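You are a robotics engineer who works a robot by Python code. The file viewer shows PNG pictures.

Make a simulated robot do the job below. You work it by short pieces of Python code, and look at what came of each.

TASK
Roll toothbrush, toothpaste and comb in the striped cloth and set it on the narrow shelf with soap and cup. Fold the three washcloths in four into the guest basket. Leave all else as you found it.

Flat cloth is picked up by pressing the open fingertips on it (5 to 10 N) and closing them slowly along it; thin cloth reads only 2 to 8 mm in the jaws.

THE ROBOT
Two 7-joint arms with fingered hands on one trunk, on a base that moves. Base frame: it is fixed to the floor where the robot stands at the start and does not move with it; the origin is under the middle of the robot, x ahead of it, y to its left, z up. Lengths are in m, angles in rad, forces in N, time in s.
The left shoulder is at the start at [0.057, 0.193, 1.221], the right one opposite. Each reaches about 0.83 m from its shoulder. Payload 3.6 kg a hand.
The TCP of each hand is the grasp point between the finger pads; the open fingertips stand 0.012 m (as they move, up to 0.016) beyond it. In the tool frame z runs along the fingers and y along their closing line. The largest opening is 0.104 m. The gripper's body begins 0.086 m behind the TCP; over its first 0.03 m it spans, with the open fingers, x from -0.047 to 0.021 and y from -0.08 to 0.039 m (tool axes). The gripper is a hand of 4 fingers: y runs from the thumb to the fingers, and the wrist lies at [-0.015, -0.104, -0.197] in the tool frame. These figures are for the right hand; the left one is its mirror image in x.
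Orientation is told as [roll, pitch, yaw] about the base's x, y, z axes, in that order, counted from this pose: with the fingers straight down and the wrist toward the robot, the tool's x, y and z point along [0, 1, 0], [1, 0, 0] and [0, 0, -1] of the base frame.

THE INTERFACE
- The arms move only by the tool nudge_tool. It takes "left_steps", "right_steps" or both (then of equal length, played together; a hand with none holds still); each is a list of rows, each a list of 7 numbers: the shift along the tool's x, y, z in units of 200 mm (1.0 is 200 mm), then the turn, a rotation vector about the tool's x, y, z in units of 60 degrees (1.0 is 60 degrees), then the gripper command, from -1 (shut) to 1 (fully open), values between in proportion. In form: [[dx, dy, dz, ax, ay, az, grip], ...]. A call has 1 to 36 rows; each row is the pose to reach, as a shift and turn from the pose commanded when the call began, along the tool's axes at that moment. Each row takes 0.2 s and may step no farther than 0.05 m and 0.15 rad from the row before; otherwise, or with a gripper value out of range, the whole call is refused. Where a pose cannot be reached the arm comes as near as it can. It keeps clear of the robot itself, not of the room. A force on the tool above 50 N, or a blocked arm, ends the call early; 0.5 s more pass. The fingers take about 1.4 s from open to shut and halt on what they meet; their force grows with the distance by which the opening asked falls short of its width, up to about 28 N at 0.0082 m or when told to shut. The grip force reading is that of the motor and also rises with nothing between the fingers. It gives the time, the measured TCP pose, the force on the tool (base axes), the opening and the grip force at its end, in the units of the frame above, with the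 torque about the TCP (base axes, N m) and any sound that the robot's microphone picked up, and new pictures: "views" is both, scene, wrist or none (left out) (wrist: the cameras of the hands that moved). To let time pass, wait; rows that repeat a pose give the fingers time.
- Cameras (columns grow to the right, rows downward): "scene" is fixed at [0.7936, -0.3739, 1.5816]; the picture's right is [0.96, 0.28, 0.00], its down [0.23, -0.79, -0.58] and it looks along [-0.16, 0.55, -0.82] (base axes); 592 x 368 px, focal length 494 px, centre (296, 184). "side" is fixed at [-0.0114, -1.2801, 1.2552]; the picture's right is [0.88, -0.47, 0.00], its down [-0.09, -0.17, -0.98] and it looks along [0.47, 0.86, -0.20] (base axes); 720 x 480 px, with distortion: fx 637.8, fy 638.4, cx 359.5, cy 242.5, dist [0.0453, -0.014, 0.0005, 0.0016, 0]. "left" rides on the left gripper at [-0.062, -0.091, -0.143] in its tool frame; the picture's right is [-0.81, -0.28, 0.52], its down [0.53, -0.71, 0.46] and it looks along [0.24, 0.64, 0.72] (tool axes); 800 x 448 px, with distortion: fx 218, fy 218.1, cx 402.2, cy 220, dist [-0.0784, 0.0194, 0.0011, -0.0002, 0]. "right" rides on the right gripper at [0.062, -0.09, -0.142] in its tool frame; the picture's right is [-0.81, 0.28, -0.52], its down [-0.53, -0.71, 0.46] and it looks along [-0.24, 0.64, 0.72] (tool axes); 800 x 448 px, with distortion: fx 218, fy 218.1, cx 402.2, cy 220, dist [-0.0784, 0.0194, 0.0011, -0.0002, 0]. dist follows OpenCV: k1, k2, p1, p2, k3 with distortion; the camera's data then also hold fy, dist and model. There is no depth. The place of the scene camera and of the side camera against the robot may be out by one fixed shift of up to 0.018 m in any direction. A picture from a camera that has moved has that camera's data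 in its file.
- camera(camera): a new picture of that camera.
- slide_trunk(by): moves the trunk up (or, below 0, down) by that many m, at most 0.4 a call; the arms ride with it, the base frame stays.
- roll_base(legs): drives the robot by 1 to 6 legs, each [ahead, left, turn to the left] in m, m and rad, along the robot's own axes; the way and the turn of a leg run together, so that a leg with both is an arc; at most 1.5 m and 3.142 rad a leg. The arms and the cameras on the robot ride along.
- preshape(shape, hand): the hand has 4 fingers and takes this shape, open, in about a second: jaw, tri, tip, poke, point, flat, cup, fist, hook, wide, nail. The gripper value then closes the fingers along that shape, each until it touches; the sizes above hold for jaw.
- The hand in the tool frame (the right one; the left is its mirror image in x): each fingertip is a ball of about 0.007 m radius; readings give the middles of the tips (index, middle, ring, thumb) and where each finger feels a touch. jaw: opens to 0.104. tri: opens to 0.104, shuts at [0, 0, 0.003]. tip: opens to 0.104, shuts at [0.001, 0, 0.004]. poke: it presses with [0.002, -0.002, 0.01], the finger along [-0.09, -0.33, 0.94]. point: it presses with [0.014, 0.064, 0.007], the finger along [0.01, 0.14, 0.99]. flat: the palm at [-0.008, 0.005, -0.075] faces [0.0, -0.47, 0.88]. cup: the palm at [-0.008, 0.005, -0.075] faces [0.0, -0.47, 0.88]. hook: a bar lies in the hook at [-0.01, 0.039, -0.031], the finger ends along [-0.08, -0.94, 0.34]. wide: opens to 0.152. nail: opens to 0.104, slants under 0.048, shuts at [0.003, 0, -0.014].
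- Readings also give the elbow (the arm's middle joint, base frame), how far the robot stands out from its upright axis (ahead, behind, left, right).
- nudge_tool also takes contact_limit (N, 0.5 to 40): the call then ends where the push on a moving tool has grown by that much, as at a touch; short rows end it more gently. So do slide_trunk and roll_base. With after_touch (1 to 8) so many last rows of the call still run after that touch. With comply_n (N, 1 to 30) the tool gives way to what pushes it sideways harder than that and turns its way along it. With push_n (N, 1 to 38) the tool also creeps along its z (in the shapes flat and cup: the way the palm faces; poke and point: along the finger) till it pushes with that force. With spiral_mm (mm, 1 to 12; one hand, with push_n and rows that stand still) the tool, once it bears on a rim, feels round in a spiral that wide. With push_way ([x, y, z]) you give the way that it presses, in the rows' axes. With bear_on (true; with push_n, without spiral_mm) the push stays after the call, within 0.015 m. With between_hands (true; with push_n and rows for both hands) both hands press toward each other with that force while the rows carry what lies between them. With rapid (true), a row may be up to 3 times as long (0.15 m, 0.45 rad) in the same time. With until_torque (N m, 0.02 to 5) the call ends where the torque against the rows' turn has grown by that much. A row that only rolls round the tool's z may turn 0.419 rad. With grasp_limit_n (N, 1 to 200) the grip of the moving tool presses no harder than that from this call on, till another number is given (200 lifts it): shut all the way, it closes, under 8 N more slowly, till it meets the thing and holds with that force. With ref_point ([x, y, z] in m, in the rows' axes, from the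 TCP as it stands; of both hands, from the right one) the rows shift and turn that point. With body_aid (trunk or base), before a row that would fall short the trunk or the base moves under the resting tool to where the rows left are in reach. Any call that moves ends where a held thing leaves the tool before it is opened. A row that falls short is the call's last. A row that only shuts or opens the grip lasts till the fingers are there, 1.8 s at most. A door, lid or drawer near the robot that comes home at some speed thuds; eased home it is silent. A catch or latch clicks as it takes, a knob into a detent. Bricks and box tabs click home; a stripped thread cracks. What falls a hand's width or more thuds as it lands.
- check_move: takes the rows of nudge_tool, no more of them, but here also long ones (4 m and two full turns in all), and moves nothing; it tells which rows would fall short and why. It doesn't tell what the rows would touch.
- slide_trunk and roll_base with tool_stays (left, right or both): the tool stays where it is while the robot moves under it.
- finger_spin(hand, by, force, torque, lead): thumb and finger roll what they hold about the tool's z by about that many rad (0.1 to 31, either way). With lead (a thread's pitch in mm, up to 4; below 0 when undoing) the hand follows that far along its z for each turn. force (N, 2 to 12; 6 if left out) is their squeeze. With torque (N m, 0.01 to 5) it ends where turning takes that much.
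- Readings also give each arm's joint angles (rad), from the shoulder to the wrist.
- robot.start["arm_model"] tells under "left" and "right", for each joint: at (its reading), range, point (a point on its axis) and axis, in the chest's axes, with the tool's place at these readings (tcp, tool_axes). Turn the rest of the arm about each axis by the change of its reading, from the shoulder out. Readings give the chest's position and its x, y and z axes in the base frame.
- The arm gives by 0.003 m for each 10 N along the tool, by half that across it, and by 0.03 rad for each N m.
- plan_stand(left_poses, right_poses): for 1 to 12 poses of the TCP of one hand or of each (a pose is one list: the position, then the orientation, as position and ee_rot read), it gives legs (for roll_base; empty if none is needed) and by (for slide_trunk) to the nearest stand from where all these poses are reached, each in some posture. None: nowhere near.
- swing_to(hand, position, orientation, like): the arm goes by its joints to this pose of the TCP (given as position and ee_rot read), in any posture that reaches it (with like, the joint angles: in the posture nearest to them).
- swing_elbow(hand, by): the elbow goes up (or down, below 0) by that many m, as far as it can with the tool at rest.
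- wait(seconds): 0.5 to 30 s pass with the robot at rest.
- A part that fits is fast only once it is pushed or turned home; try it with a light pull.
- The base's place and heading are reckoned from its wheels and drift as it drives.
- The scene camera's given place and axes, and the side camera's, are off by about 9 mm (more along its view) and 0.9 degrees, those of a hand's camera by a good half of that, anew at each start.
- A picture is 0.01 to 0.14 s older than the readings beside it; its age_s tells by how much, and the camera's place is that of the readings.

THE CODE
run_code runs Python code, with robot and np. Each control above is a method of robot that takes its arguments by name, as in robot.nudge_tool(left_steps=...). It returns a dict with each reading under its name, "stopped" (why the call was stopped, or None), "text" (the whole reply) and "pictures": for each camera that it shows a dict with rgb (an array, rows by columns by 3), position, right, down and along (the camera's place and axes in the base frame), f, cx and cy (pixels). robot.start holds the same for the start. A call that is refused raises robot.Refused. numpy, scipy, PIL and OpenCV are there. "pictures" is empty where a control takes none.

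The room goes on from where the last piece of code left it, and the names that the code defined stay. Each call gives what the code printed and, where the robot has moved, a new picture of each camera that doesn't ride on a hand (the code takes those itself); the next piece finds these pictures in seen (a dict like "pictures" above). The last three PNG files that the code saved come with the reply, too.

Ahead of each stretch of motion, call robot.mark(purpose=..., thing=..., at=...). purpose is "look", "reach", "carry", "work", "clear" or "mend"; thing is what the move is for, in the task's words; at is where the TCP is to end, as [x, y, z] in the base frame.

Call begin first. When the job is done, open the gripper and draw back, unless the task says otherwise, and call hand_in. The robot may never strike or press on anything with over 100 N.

Request:
begin()

```text
The code runs in /workdir/runs/start0.
clock: 0.0
left_position: [0.524, 0.1932, 1.0576]
left_ee_rot: [0.0, 0.001, 0.0]
left_ft_force: [0.9, 0.1, 0.2]
left_wrist_torque: [-0.01, 0.0, 0.04]
left_opening: 0.1036
left_grasp_force: 0.0
left_shape: jaw
left_fingertips: [[-0.0057, 0.0573, 0.0038], [0.0107, 0.0598, 0.0035], [0.0273, 0.0599, 0.0003], [0.0, -0.0588, 0.0021]]
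left_joint angles: [1.145, 0.391, -0.236, 2.04, 0.445, -2.004, 0.414]
left_elbow: [0.2739, 0.3057, 1.027]
right_position: [0.4296, -0.1595, 1.0619]
right_ee_rot: [-0.002, 0.0, 0.0]
right_ft_force: [0.1, -0.3, 0.0]
right_wrist_torque: [-0.03, -0.03, -0.02]
right_opening: 0.1033
right_grasp_force: 0.2
right_shape: jaw
right_fingertips: [[0.0061, 0.0578, 0.0029], [-0.0112, 0.0585, 0.0042], [-0.0282, 0.0592, -0.001], [0.0005, -0.0593, 0.0021]]
right_joint angles: [1.431, 0.895, -0.796, 2.407, -2.215, 1.833, -1.998]
right_elbow: [0.2493, -0.4219, 1.1295]
trunk travel left (down, up): [-0.451, 0.086]
robot x, y, heading: [0.0018, -0.0007, 0.004]
stands out: [0.6, 0.26, 0.373, 0.497]
chest position: [0.038, 0.0008, 1.2299]
chest axes: [[0.9195, 0.0, -0.393], [0.0, 1.0, 0.0], [0.393, 0.0, 0.9195]]
at 0 s; pictures: scene, side
```

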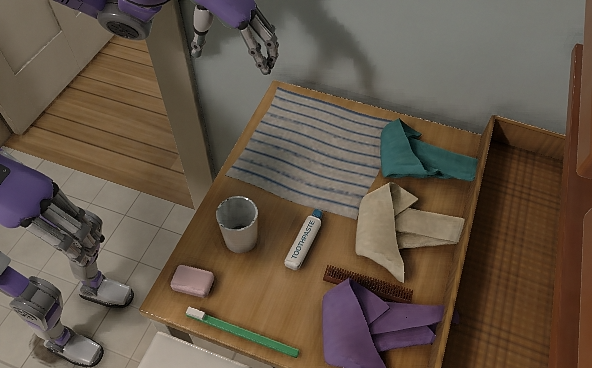

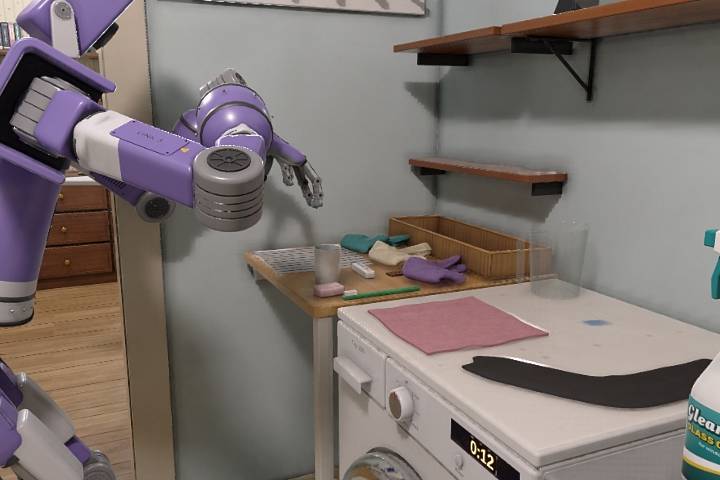

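```python
import numpy as np, cv2
from PIL import Image
print(robot.start.keys())
P={}
for c in ['scene','side','left','right']:
    r=robot.camera(camera=c)
    p=r['pictures'][c]
    P[c]=p
    print(c,{k:(v if k!='rgb' else v.shape) for k,v in p.items()})
def save(p,name,s=2,box=None):
    im=p['rgb'] if isinstance(p,dict) else p
    if box is not None: im=im[box[1]:box[3],box[0]:box[2]]
    Image.fromarray(cv2.resize(im,None,fx=s,fy=s,interpolation=cv2.INTER_CUBIC)).save(name)
save(P['scene'],'scene.png',3)
save(P['left'],'left.png',2)
save(P['right'],'right.png',2)
print(robot.start['arm_model'])
```

```text
dict_keys(['stopped', 'text', 'clock', 'left_position', 'left_ee_rot', 'left_ft_force', 'left_wrist_torque', 'left_opening', 'left_grasp_force', 'left_shape', 'left_fingertips', 'left_joint angles', 'left_elbow', 'right_position', 'right_ee_rot', 'right_ft_force', 'right_wrist_torque', 'right_opening', 'right_grasp_force', 'right_shape', 'right_fingertips', 'right_joint angles', 'right_elbow', 'trunk travel left (down, up)', 'robot x, y, heading', 'stands out', 'chest position', 'chest axes', 'pictures', 'arm_model'])
scene {'position': array([ 0.7936, -0.3739,  1.5816]), 'right': array([0.9598, 0.2806, 0.    ]), 'down': array([ 0.2295, -0.7852, -0.5751]), 'along': array([-0.1614,  0.552 , -0.818 ]), 'f': 494.1, 'cx': 296.0, 'cy': 184.0, 'age_s': 0.118, 'rgb': (368, 592, 3)}
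side {'position': array([-0.0114, -1.2801,  1.2552]), 'right': array([ 0.88  , -0.4749,  0.    ]), 'down': array([-0.0937, -0.1736, -0.9804]), 'along': array([ 0.4656,  0.8627, -0.1972]), 'f': 637.8, 'cx': 359.5, 'cy': 242.5, 'fy': 638.4, 'dist': array([ 0.0453, -0.014 ,  0.0005,  0.0016,  0.    ]), 'model': 'radial', 'age_s': 0.118, 'rgb': (480, 720, 3)}
left {'position': array([0.4343, 0.1306, 1.2009]), 'right': array([-0.274 , -0.8109, -0.517 ]), 'down': array([-0.7147,  0.5315, -0.4547]), 'along': array([ 0.6435,  0.245 , -0.7251]), 'f': 218.0, 'cx': 402.2, 'cy': 220.0, 'fy': 218.1, 'dist': array([-0.0784,  0.0194,  0.0011, -0.0002,  0.    ]), 'model': 'radial', 'age_s': 0.122, 'rgb': (448, 800, 3)}
right {'position': array([ 0.3391, -0.0982,  1.204 ]), 'right': array([ 0.2743, -0.811 ,  0.5169]), 'down': array([-0.7127, -0.5323, -0.4568]), 'along': array([ 0.6456, -0.2431, -0.724 ]), 'f': 218.0, 'cx': 402.2, 'cy': 220.0, 'fy': 218.1, 'dist': array([-0.0784,  0.0194,  0.0011, -0.0002,  0.    ]), 'model': 'radial', 'age_s': 0.112, 'rgb': (448, 800, 3)}
{'left': {'at': [1.14529, 0.39113, -0.23527, 2.04012, 0.44558, -2.00434, 0.41347], 'range': [[-1.15192, 2.96706], [-0.40143, 2.56563], [-2.56563, 2.56563], [0.03491, 2.51327], [-2.86234, 2.86234], [-2.00713, 2.00713], [-3.00197, 3.00197]], 'point': [[0.02, 0.1246, 0.0], [0.02, 0.1926, 0.0], [0.0988, 0.2283, -0.0357], [0.2968, 0.3052, -0.0943], [0.3296, 0.2787, -0.0074], [0.3393, 0.2073, 0.1747], [0.387, 0.2073, 0.1474]], 'axis': [[0.0, -1.0, 0.0], [0.4128, 0.0, 0.9108], [-0.842, -0.3812, 0.3817], [0.2413, -0.899, -0.3654], [-0.0494, 0.3646, -0.9298], [-0.2, -0.9157, -0.3485], [-0.8673, 0.0, 0.4978]], 'slides': [False, False, False, False, False, False, False], 'tcp': [0.5128, 0.1923, 0.0344], 'tool_axes': [[-0.0001, 1.0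, 0.0], [0.9195, 0.0001, 0.393], [0.393, 0.0, -0.9195]]}, 'right': {'at': [1.43047, 0.89466, -0.79604, 2.40751, -2.21517, 1.83225, -1.9991], 'range': [[-1.15192, 2.96706], [-0.40143, 2.56563], [-2.56563, 2.56563], [0.03491, 2.51327], [-2.86234, 2.86234], [-2.00713, 2.00713], [-3.00197, 3.00197]], 'point': [[0.02, -0.1246, 0.0], [0.02, -0.1926, 0.0], [0.078, -0.2656, -0.0082], [0.2323, -0.4229, -0.0094], [0.2562, -0.3475, 0.0462], [0.2513, -0.1754, 0.1395], [0.299, -0.1754, 0.1122]], 'axis': [[0.0, -1.0, 0.0], [-0.1398, 0.0, -0.9902], [0.6197, -0.78, -0.0875], [-0.4404, -0.4378, 0.7839], [-0.0248, 0.8787, 0.4768], [-0.453, 0.4152, -0.7889], [0.8673, 0.0005, -0.4978]], 'slides': [False, False, False, False, False, False, False], 'tcp': [0.4249, -0.1603, -0.0008], 'tool_axes': [[-0.0005, 1.0, 0.0002], [0.9195, 0.0003, 0.3931], [0.3931, 0.0003, -0.9195]]}}
at 0 s; pictures: scene.png, left.png, right.png
```

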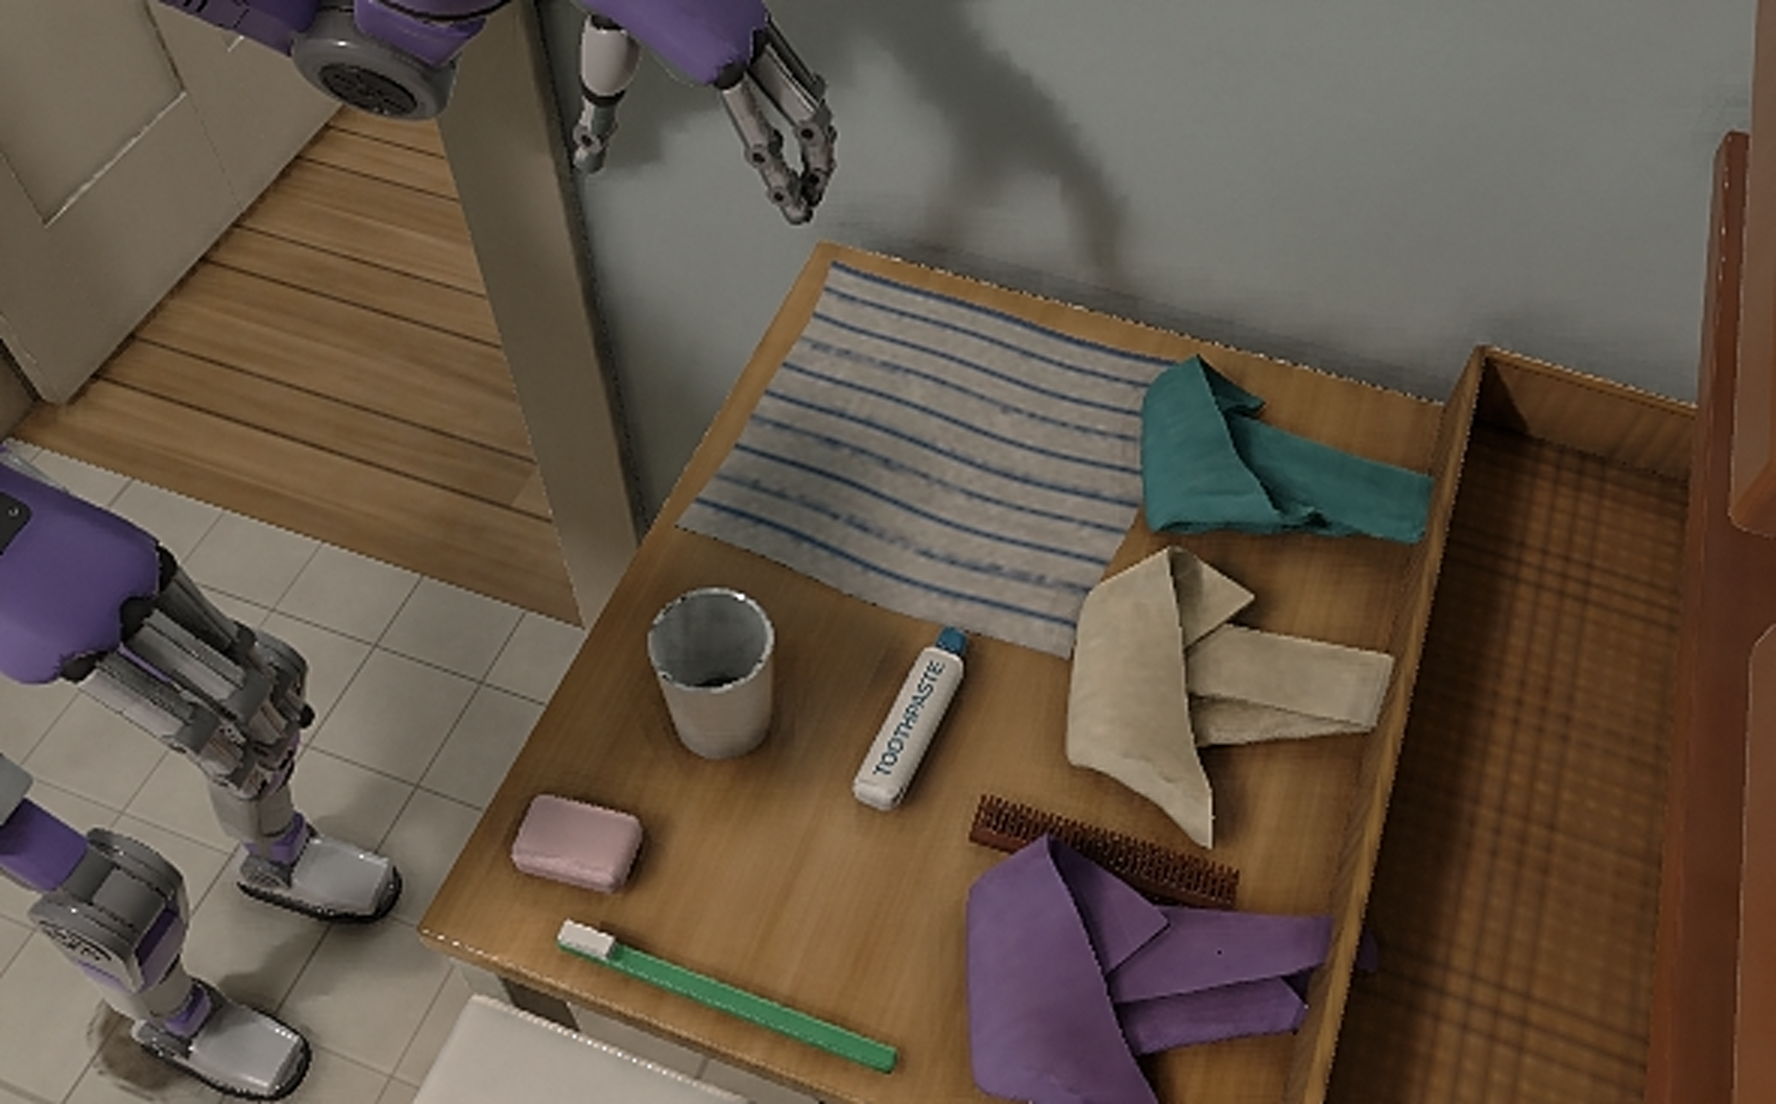

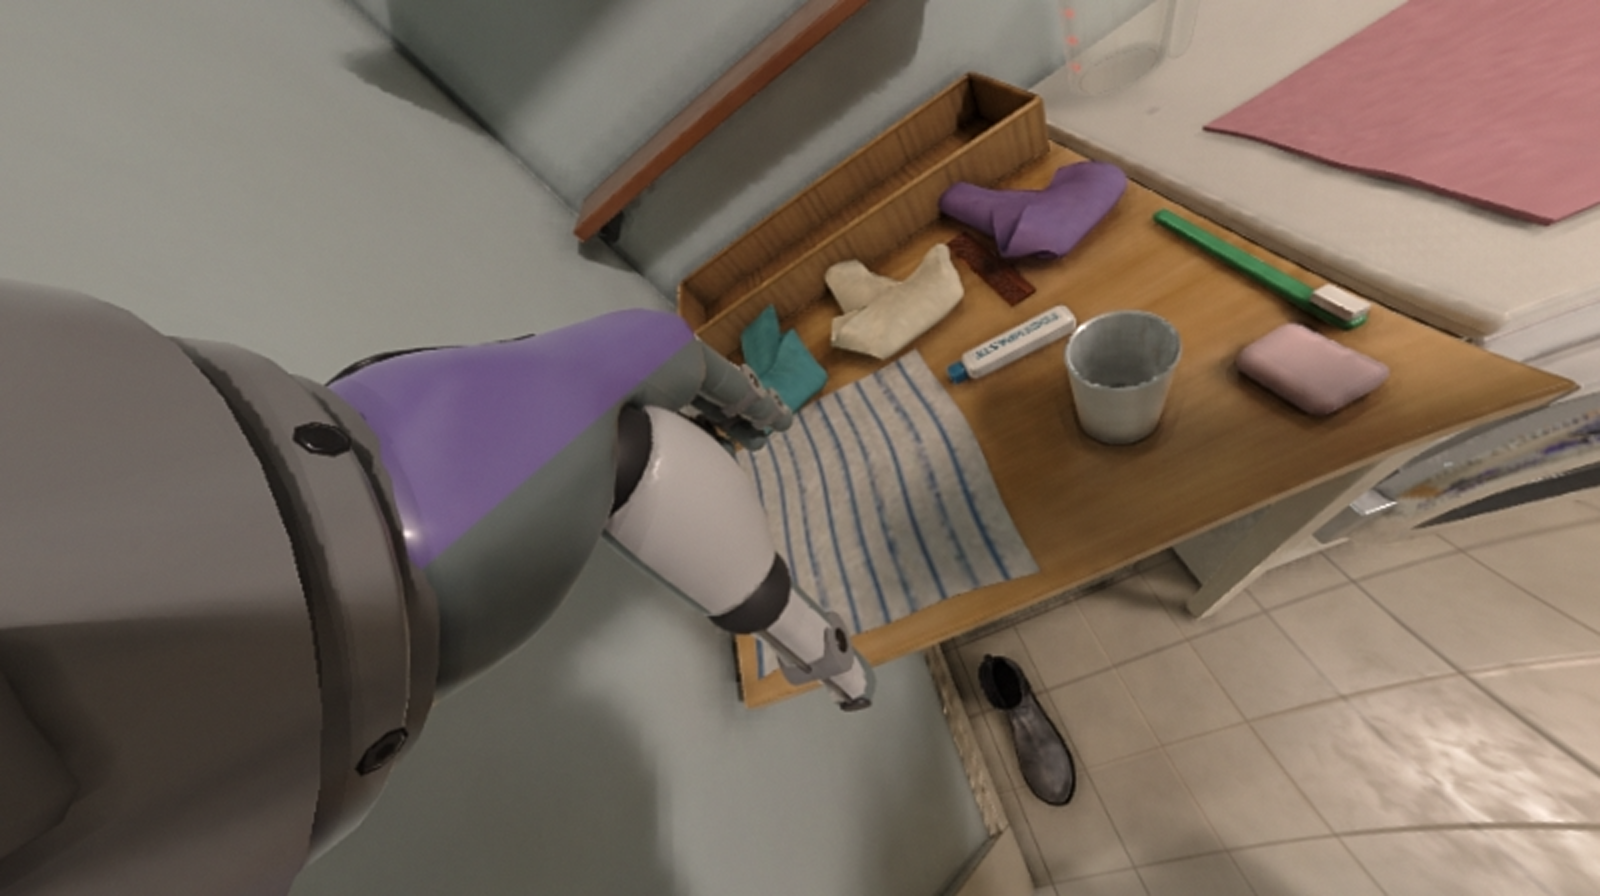

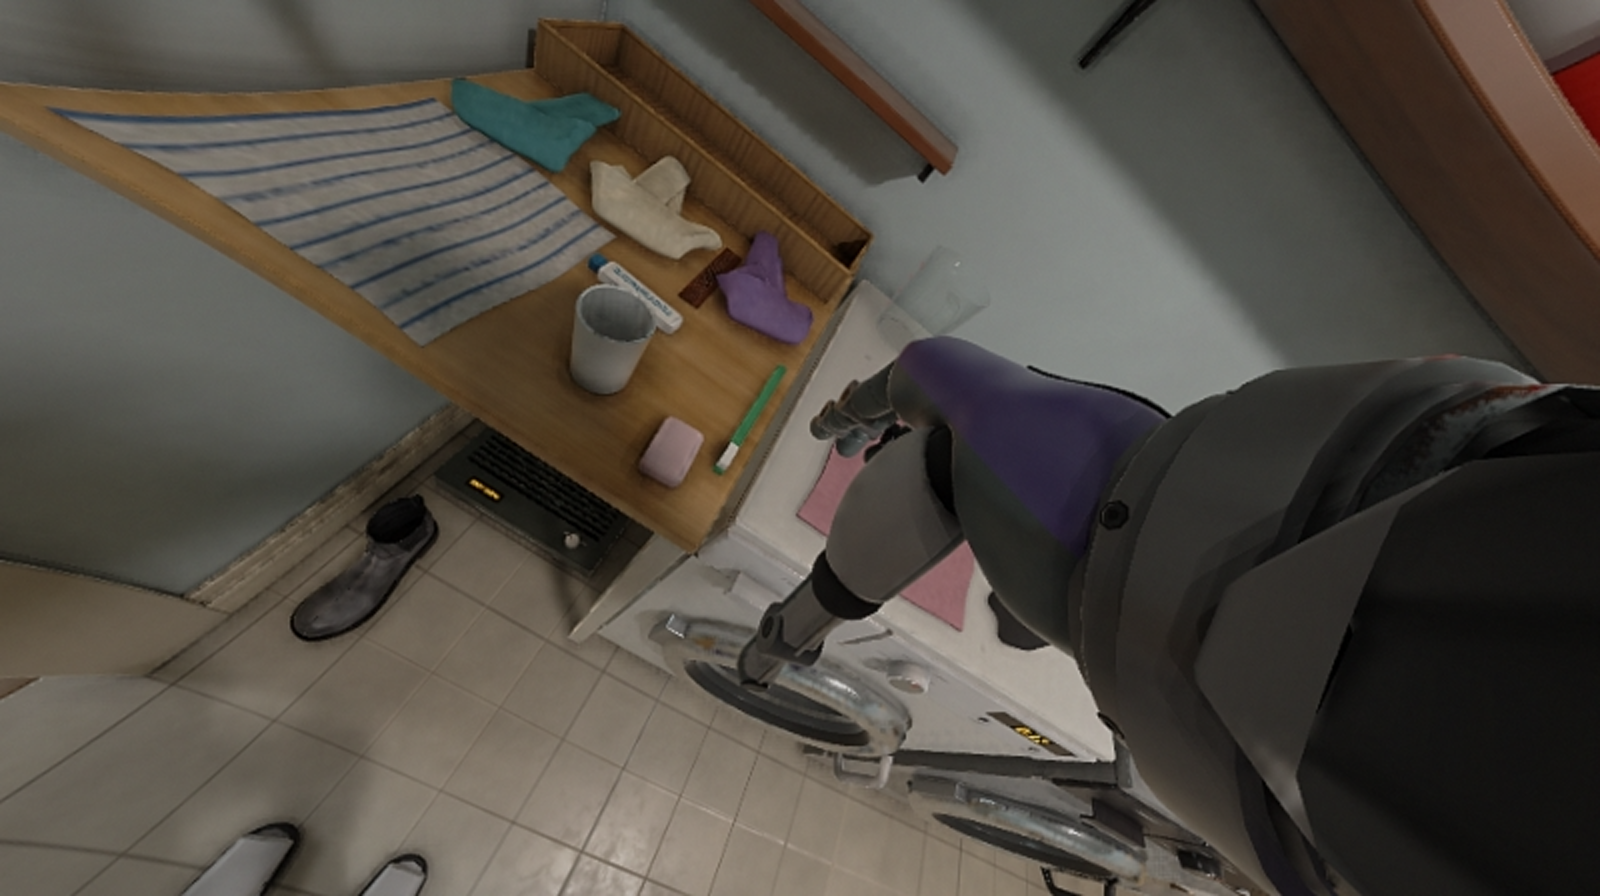

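```python
save(P['side'],'side.png',4,(220,120,620,380))
save(P['scene'],'sc2.png',6,(310,100,500,368))
save(P['side'],'side2.png',2)
print(robot.start['text'])
```

```text
clock: 0.0
left_position: [0.524, 0.1932, 1.0576]
left_ee_rot: [0.0, 0.001, 0.0]
left_ft_force: [0.9, 0.1, 0.2]
left_wrist_torque: [-0.01, 0.0, 0.04]
left_opening: 0.1036
left_grasp_force: 0.0
left_shape: jaw
left_fingertips: [[-0.0057, 0.0573, 0.0038], [0.0107, 0.0598, 0.0035], [0.0273, 0.0599, 0.0003], [0.0, -0.0588, 0.0021]]
left_joint angles: [1.145, 0.391, -0.236, 2.04, 0.445, -2.004, 0.414]
left_elbow: [0.2739, 0.3057, 1.027]
right_position: [0.4296, -0.1595, 1.0619]
right_ee_rot: [-0.002, 0.0, 0.0]
right_ft_force: [0.1, -0.3, 0.0]
right_wrist_torque: [-0.03, -0.03, -0.02]
right_opening: 0.1033
right_grasp_force: 0.2
right_shape: jaw
right_fingertips: [[0.0061, 0.0578, 0.0029], [-0.0112, 0.0585, 0.0042], [-0.0282, 0.0592, -0.001], [0.0005, -0.0593, 0.0021]]
right_joint angles: [1.431, 0.895, -0.796, 2.407, -2.215, 1.833, -1.998]
right_elbow: [0.2493, -0.4219, 1.1295]
trunk travel left (down, up): [-0.451, 0.086]
robot x, y, heading: [0.0018, -0.0007, 0.004]
stands out: [0.6, 0.26, 0.373, 0.497]
chest position: [0.038, 0.0008, 1.2299]
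chest axes: [[0.9195, 0.0, -0.393], [0.0, 1.0, 0.0], [0.393, 0.0, 0.9195]]
at 0 s; pictures: side.png, sc2.png, side2.png
```

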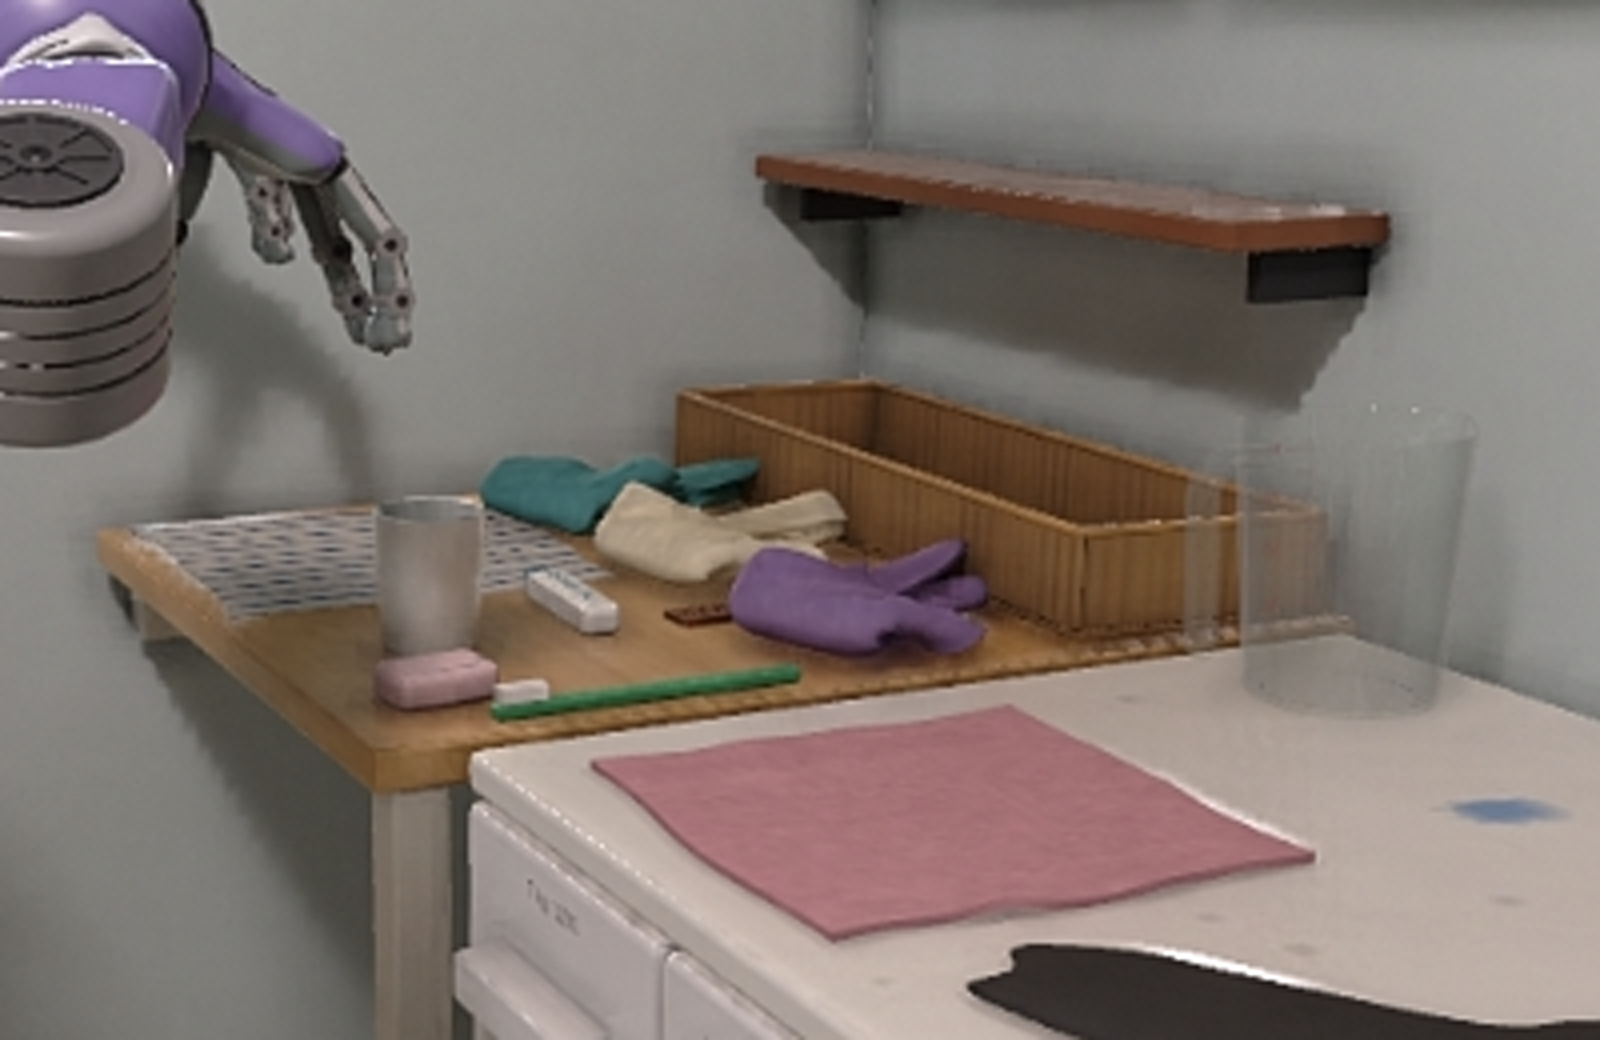

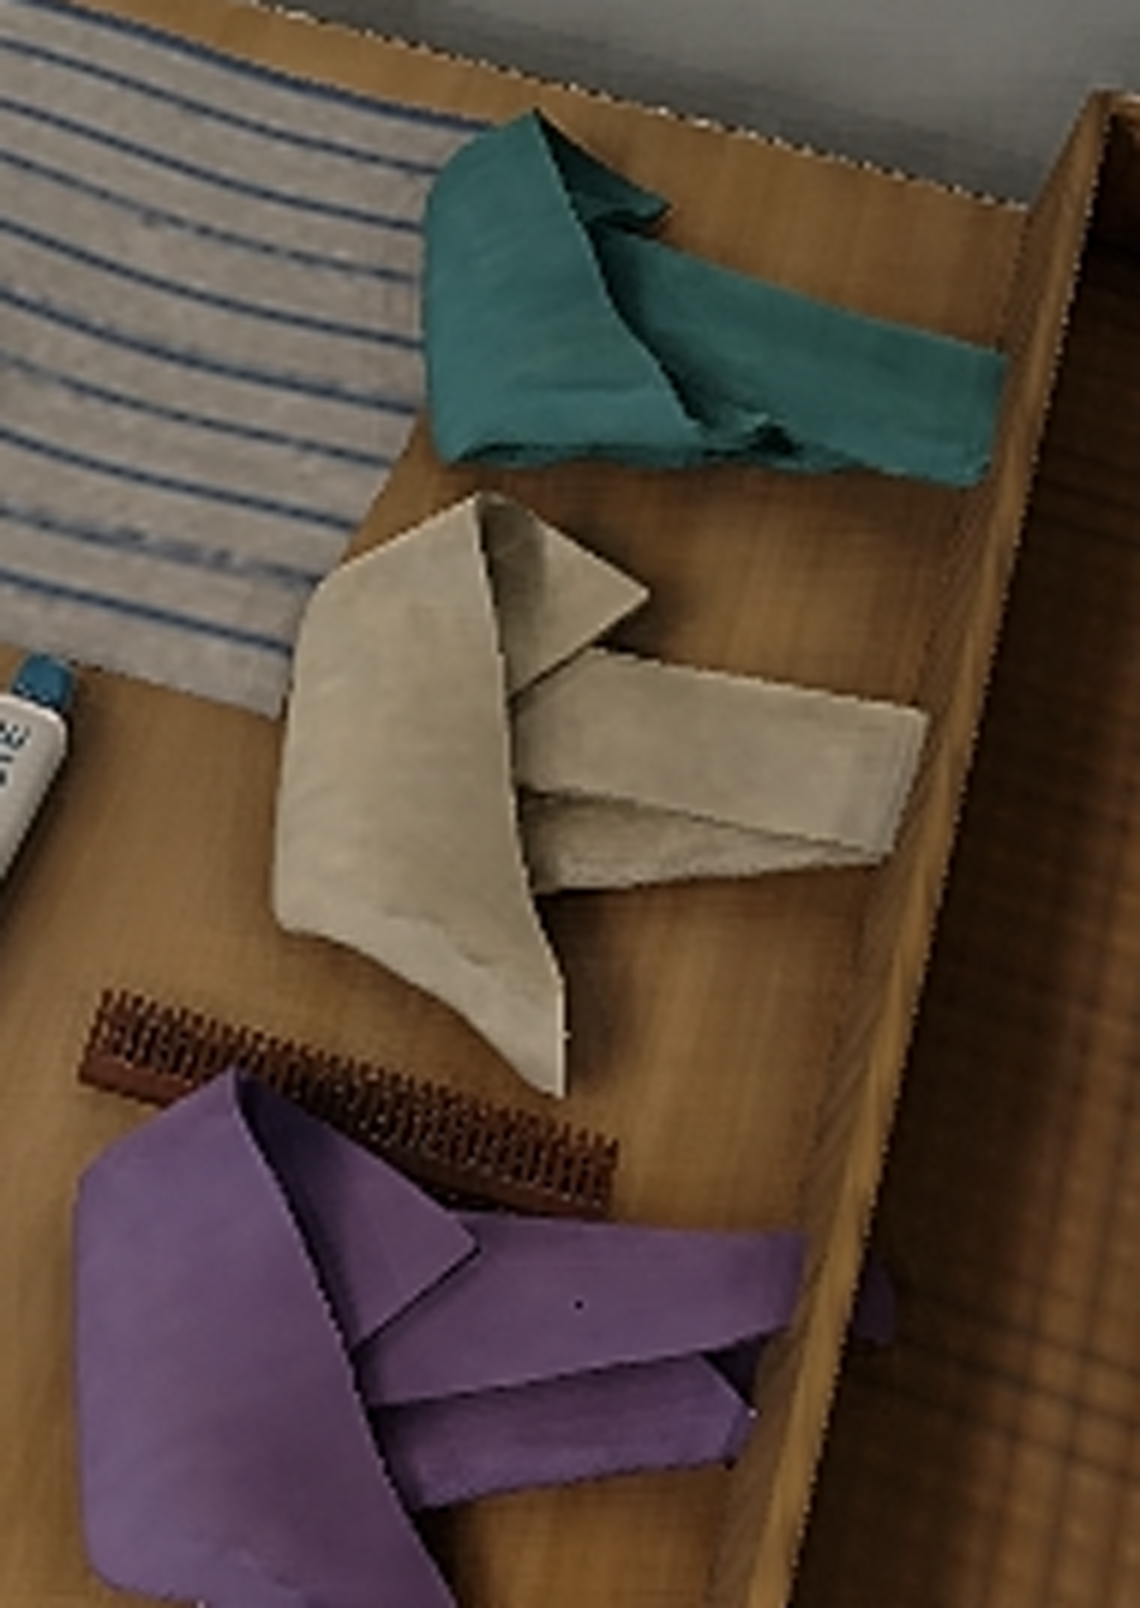

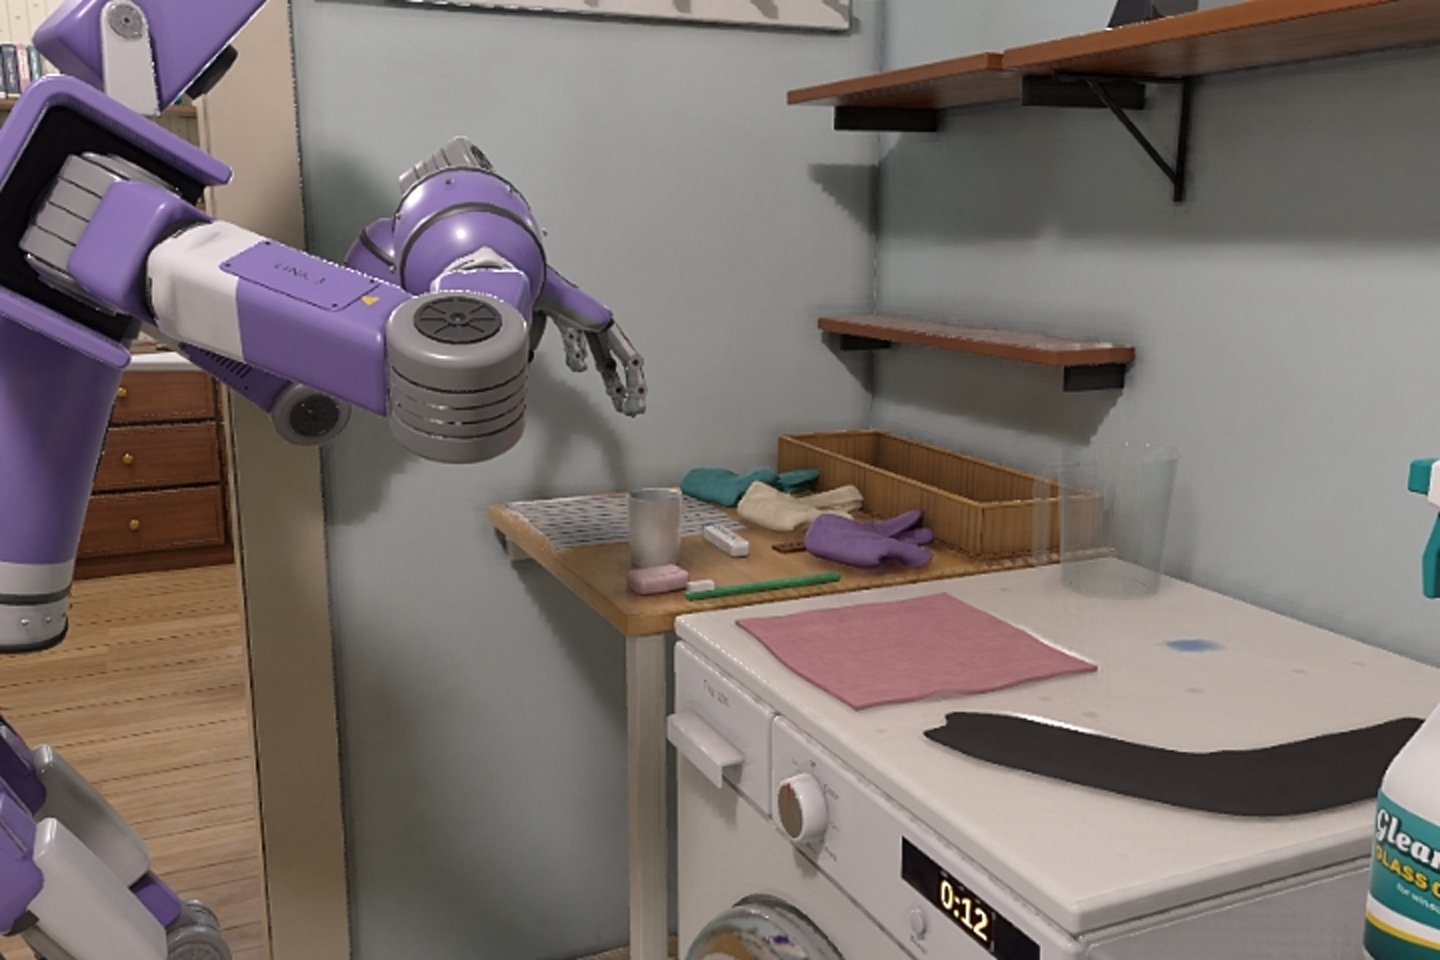

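```python
def ray(p,u,v):
    fx=p['f']; fy=p.get('fy',fx)
    if 'dist' in p:
        K=np.array([[fx,0,p['cx']],[0,fy,p['cy']],[0,0,1.]])
        xy=cv2.undistortPointsIter(np.array([[[u,v]]],float),K,np.array(p['dist'],float),None,None,(cv2.TERM_CRITERIA_COUNT|cv2.TERM_CRITERIA_EPS,100,1e-9))[0,0]
    else: xy=np.array([(u-p['cx'])/fx,(v-p['cy'])/fy])
    d=p['along']+xy[0]*p['right']+xy[1]*p['down']
    return np.array(p['position']),d/np.linalg.norm(d)
def proj(p,X):
    X=np.atleast_2d(np.array(X,float))-p['position']
    c=np.stack([X@p['right'],X@p['down'],X@p['along']],1)
    x=c[:,0]/c[:,2]; y=c[:,1]/c[:,2]
    if 'dist' in p:
        k1,k2,p1,p2,k3=p['dist']; r2=x*x+y*y; k=1+k1*r2+k2*r2**2+k3*r2**3
        x,y=x*k+2*p1*x*y+p2*(r2+2*x*x), y*k+p1*(r2+2*y*y)+2*p2*x*y
    return np.stack([p['f']*x+p['cx'],p.get('fy',p['f'])*y+p['cy']],1)
def onz(p,u,v,z):
    o,d=ray(p,u,v); return o+d*(z-o[2])/d[2]
def tri(obs):
    A=np.zeros((3,3));b=np.zeros(3);R=[]
    for p,u,v in obs:
        o,d=ray(p,u,v); M=np.eye(3)-np.outer(d,d);A+=M;b+=M@o;R.append((o,M))
    X=np.linalg.solve(A,b)
    return X,[round(float(np.linalg.norm(M@(X-o)))*1000,1) for o,M in R]
def U(u,v,s,ox=0,oy=0): return ((u+.5)/s-.5+ox,(v+.5)/s-.5+oy)
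sc=lambda u,v:(P['scene'],)+U(u,v,3)
sd=lambda u,v:(P['side'],)+U(u,v,4,220,120)
sd2=lambda u,v:(P['side'],)+U(u,v,2)
lf=lambda u,v:(P['left'],)+U(u,v,2)
rt=lambda u,v:(P['right'],)+U(u,v,2)
pts={
'tabFR':[sc(420,932),sd(378,752),lf(1578,385),rt(697,548)],
'tabFL':[sc(822,242),sd(100,533),lf(748,706)],
'strFL':[sc(832,260),sd(133,526),rt(47,108),lf(760,678)],
'strFR':[sc(677,526),sd(232,621),rt(422,346),lf(1039,572)],
'strBR':[sc(1067,659),sd(612,575),rt(617,238),lf(916,349)],
'baskFL':[sc(1481,346),sd(680,393),rt(540,19),lf(680,286)],
'baskFR':[sd(1083,527),rt(853,270),lf(1042,97)],
'baskBR':[sd(1325,510),rt(872,236),lf(970,73)],
'baskBL':[sd(872,381),rt(624,24)],
'shelfFL':[sc(1727,132),sd(757,157),lf(574,232)],
'shelfFR':[sd(1238,224),rt(950,160)],
'brushend':[sc(893,1058),sd(800,672),lf(1157,214),rt(782,368)],
'cap':[sc(953,637),lf(955,373),rt(596,262)],
'combFR':[sc(970,838),sd(678,624),lf(1012,305),rt(693,307)],
'cuptop':[sc(711,639),sd(430,505),lf(1123,350),rt(614,313)],
'soap':[sc(580,835),sd(437,662),lf(1315,362),rt(673,450)],
'washFL':[sc(476,997),sd(472,755),lf(1500,325),rt(733,525)],
'pinkFL':[sd(592,764),lf(1550,222),rt(797,515)],
'pinkBL':[sd(1012,706),lf(1204,128)],
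}
for k,o in pts.items():
    X,e=tri(o);print(k,X.round(4),e)
```

```text
tabFR [ 0.4862 -0.1624  0.8617] [15.3, 15.5, 11.6, 5.7]
tabFL [0.5226 0.3616 0.8743] [18.2, 10.8, 9.9]
strFL [0.5356 0.3389 0.875 ] [14.7, 17.3, 15.9, 12.0]
strFR [0.5165 0.1071 0.8652] [13.2, 15.2, 9.5, 12.6]
strBR [0.7617 0.0848 0.8628] [15.0, 22.6, 14.2, 12.4]
baskFL [0.9439 0.2953 0.9532] [14.3, 6.8, 40.1, 33.3]
baskFR [ 0.9153 -0.1694  0.9276] [23.5, 13.6, 10.7]
baskBR [ 1.0868 -0.1813  0.9177] [28.3, 20.1, 8.5]
baskBL [1.0981 0.2965 0.9349] [22.5, 22.5]
shelfFL [1.0285 0.3396 1.1011] [16.5, 22.7, 14.8]
shelfFR [ 1.0056 -0.1903  1.0964] [22.4, 22.4]
brushend [ 0.7358 -0.1586  0.8638] [12.9, 21.6, 11.1, 12.8]
cap [0.7051 0.0759 0.851 ] [4.6, 6.5, 2.2]
combFR [ 0.7427 -0.0256  0.8561] [21.0, 24.5, 22.4, 13.4]
cuptop [ 0.5891 -0.0052  0.9428] [13.2, 21.5, 11.3, 11.4]
soap [ 0.5469 -0.1012  0.8827] [13.6, 18.5, 11.0, 9.3]
washFL [ 0.5263 -0.184   0.8579] [15.3, 17.8, 11.6, 8.9]
pinkFL [ 0.5635 -0.2292  0.8684] [13.2, 7.2, 8.8]
pinkBL [ 0.8041 -0.2511  0.8683] [14.7, 14.7]
at 0 s; pictures: none, as the robot has not moved
```

```python
from scipy.optimize import least_squares
from scipy.spatial.transform import Rotation as Rot
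def adj(p,x):
    q=dict(p); R=Rot.from_rotvec(x[3:6]).as_matrix()
    q['position']=p['position']+x[:3]
    for k in ['right','down','along']: q[k]=R@p[k]
    return q
names=['scene','side','left','right']
def camname(p):
    for n in names:
        if p is P[n]: return n
keys=list(pts)
ontab=['tabFR','tabFL','strFL','strFR','strBR']
X0=np.array([tri(pts[k])[0] for k in keys])
def res(x,ret=False):
    C={n:adj(P[n],x[6*i:6*i+6]+(np.r_[x[24:27],0,0,0] if i<2 else 0)) for i,n in enumerate(names)}
    X=x[28:].reshape(-1,3); r=[]
    out={}
    for j,k in enumerate(keys):
        e=[]
        for p,u,v in pts[k]:
            d=proj(C[camname(p)],X[j])[0]-[u,v]; e.append(d.round(1).tolist())
            r+=list(d/(0.7 if k not in('cuptop','soap','washFL','cap','brushend') else 2.0))
        out[k]=e
        if k in ontab: r.append((X[j,2]-x[27]-(0.002 if k.startswith('str') else 0))/0.001)
    for i,n in enumerate(names):
        s=(0.007,0.012) if i<2 else (0.004,0.007)
        r+=list(x[6*i:6*i+3]/s[0])+list(x[6*i+3:6*i+6]/s[1])
    r+=list(x[24:27]/0.01)
    if ret: return C,X,out
    return np.array(r)
s=least_squares(res,np.r_[np.zeros(27),0.86,X0.ravel()],loss='soft_l1')
C,X,out=res(s.x,True)
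print(s.x[:24].reshape(4,6).round(4),s.x[24:28])
for j,k in enumerate(keys): print(k,X[j].round(4),out[k])
```

```text
[[ 0.0001  0.0037  0.0031  0.005   0.002   0.0063]
 [ 0.0018 -0.0007 -0.0107 -0.0069  0.01    0.0011]
 [ 0.0026 -0.0019 -0.0036 -0.0088 -0.0004 -0.0024]
 [-0.0039  0.0009  0.0095  0.0007 -0.0016 -0.0018]] [ 0.00409833  0.00622111 -0.00788315  0.84731164]
tabFR [ 0.4873 -0.1633  0.8474] [[0.0, -0.0], [-0.2, 0.1], [-0.0, 0.0], [0.3, 0.1]]
tabFL [0.5244 0.3794 0.847 ] [[-0.4, -0.2], [0.1, -0.2], [-0.1, -0.2]]
strFL [0.5399 0.3599 0.8502] [[0.3, 0.3], [-0.5, 1.2], [0.1, -0.0], [-0.3, 0.4]]
strFR [0.5193 0.1135 0.8489] [[-0.1, 0.3], [0.6, -1.0], [-0.9, 0.2], [0.0, -0.3]]
strBR [0.7678 0.0894 0.8492] [[-0.3, -0.1], [1.3, 0.1], [-0.4, -0.8], [0.3, -0.0]]
baskFL [0.9637 0.3394 0.9133] [[0.0, 0.1], [0.1, -0.5], [0.4, -0.2], [0.1, 28.9]]
baskFR [ 0.9201 -0.1741  0.9154] [[-0.1, 0.0], [-0.4, 1.1], [-0.4, -0.6]]
baskBR [ 1.0905 -0.1863  0.9076] [[-0.2, 0.6], [1.4, -0.3], [-0.2, 0.0]]
baskBL [1.1229 0.3186 0.911 ] [[0.1, -0.2], [-0.1, 0.1]]
shelfFL [1.0318 0.3465 1.0843] [[0.2, 0.1], [-0.5, -0.3], [0.3, 0.1]]
shelfFR [ 1.0082 -0.1909  1.0828] [[0.0, -0.0], [-0.0, 0.0]]
brushend [ 0.7386 -0.1574  0.853 ] [[0.6, 0.7], [-1.3, -0.5], [0.4, 0.5], [0.2, -0.4]]
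cap [0.7033 0.0764 0.8606] [[-0.3, 0.8], [0.1, 0.2], [-0.2, -1.1]]
combFR [ 0.7429 -0.0276  0.8449] [[0.6, -2.3], [0.2, 1.3], [9.6, -2.9], [-1.2, 0.2]]
cuptop [ 0.5925 -0.0019  0.93  ] [[-0.7, 0.0], [-0.9, 0.4], [-0.8, 0.0], [1.1, -0.1]]
soap [ 0.5486 -0.1007  0.8696] [[-2.4, 0.6], [-0.9, 0.1], [-1.0, -0.1], [0.6, -0.7]]
washFL [ 0.5281 -0.1849  0.8442] [[-0.1, -0.1], [-0.5, 0.7], [0.1, 0.2], [0.6, -1.1]]
pinkFL [ 0.5672 -0.2408  0.8518] [[0.4, -0.5], [0.1, 0.5], [0.4, 0.1]]
pinkBL [ 0.8041 -0.2613  0.8503] [[-0.1, 0.1], [-0.0, -0.1]]
at 0 s; pictures: none, as the robot has not moved
```

```python
import time
CS=C['scene']; CD=C['side']; CL0=C['left']; CR0=C['right']; BA=s.x.copy()
def fix(p,n):
    q=dict(CS if n=='scene' else CD); q['rgb']=p['rgb']; return q
def ortho(p,z,x0=0.45,x1=1.15,y0=-0.25,y1=0.42,res=0.0005,grid=0.05):
    # picture: up = +x, left = +y
    xs=np.arange(x1,x0,-res); ys=np.arange(y1,y0,-res)
    XX,YY=np.meshgrid(xs,ys,indexing='ij')
    Q=np.stack([XX.ravel(),YY.ravel(),np.full(XX.size,z)],1)
    uv=proj(p,Q); d=(Q-p['position']); dep=d@p['along']; bad=(dep<0.02)|(np.linalg.norm(d,axis=1)/np.maximum(dep,1e-6)>2.8)
    uv[bad]=-10
    im=cv2.remap(p['rgb'],uv[:,0].reshape(XX.shape).astype('f4'),uv[:,1].reshape(XX.shape).astype('f4'),cv2.INTER_CUBIC)
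    im=(255*(im/255.)**0.75).astype('u1')
    if grid:
        ov=im.copy()
        for x in np.arange(np.ceil(x0/grid)*grid,x1,grid):
            r=int(round((x1-x)/res)); cv2.line(ov,(0,r),(im.shape[1],r),(255,255,0),1); cv2.putText(im,'%.2f'%x,(2,r-3),0,0.5,(255,255,255),1);cv2.putText(ov,'%.2f'%x,(2,r-3),0,0.5,(255,255,255),1)
        for y in np.arange(np.ceil(y0/grid)*grid,y1,grid):
            c=int(round((y1-y)/res)); cv2.line(ov,(c,0),(c,im.shape[0]),(255,255,0),1); cv2.putText(im,'%.2f'%y,(c+2,14),0,0.5,(255,255,255),1);cv2.putText(ov,'%.2f'%y,(c+2,14),0,0.5,(255,255,255),1)
        im=cv2.addWeighted(im,0.65,ov,0.35,0)
    return im
Image.fromarray(ortho(CS,0.85)).save('o1.png')
Image.fromarray(ortho(CL0,0.85)).save('o2.png')
Image.fromarray(ortho(CR0,0.85)).save('o3.png')
s3=lambda u,v:(CS,)+U(u,v,3)
d2=lambda u,v:(CD,)+U(u,v,2)
d4=lambda u,v:(CD,)+U(u,v,4,220,120)
l2=lambda u,v:(CL0,)+U(u,v,2)
r2=lambda u,v:(CR0,)+U(u,v,2)
print('door frame floor',onz(*s3(583,625),0),onz(*r2(150,680),0),onz(*r2(232,615),0),onz(*r2(470,420),0),onz(*l2(1000,830),0),onz(*l2(945,645),0))
print('toes',onz(*s3(402,885),0.02),onz(*s3(311,1055),0.02),onz(*s3(240,880),0.02))
print('upper shelf',tri([s3(1733,525),d2(1003,52)]),tri([s3(1750,640),d2(1003,52)]))
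print('shelf back right',onz(*d4(1388,213),1.083),onz(*d4(868,150),1.083))
print('shoe',onz(*r2(295,630),0.02),onz(*r2(430,530),0.02))
print('scale',onz(*r2(435,475),0.1),onz(*r2(590,580),0.1))
print('leg',onz(*r2(572,637),0.0),onz(*l2(1190,610),0))
```

```text
door frame floor [0.13752324 0.49277386 0.        ] [0.19891505 0.40157823 0.        ] [0.30014853 0.4031386  0.        ] [0.84003907 0.37480337 0.        ] [0.29628795 0.42755565 0.        ] [0.66392502 0.36786224 0.        ]
toes [0.09063215 0.10749727 0.02      ] [ 0.08772598 -0.08848512  0.02      ] [-0.08512173  0.06111146  0.02      ]
upper shelf (array([ 0.88772183, -0.20520152,  1.39546749]), [8.2, 8.2]) (array([ 0.8860173 , -0.21812699,  1.39266885]), [1.0, 1.0])
shelf back right [ 1.12036862 -0.19237077  1.083     ] [1.14494973 0.3618025  1.083     ]
shoe [0.31112809 0.30430913 0.02      ] [0.56246829 0.25267469 0.02      ]
scale [0.64933245 0.30113587 0.1       ] [ 0.60543339 -0.10447859  0.1       ]
leg [ 0.49769147 -0.13901995  0.        ] [ 0.51481431 -0.13790603  0.        ]
at 0 s; pictures: o1.png, o2.png, o3.png
```

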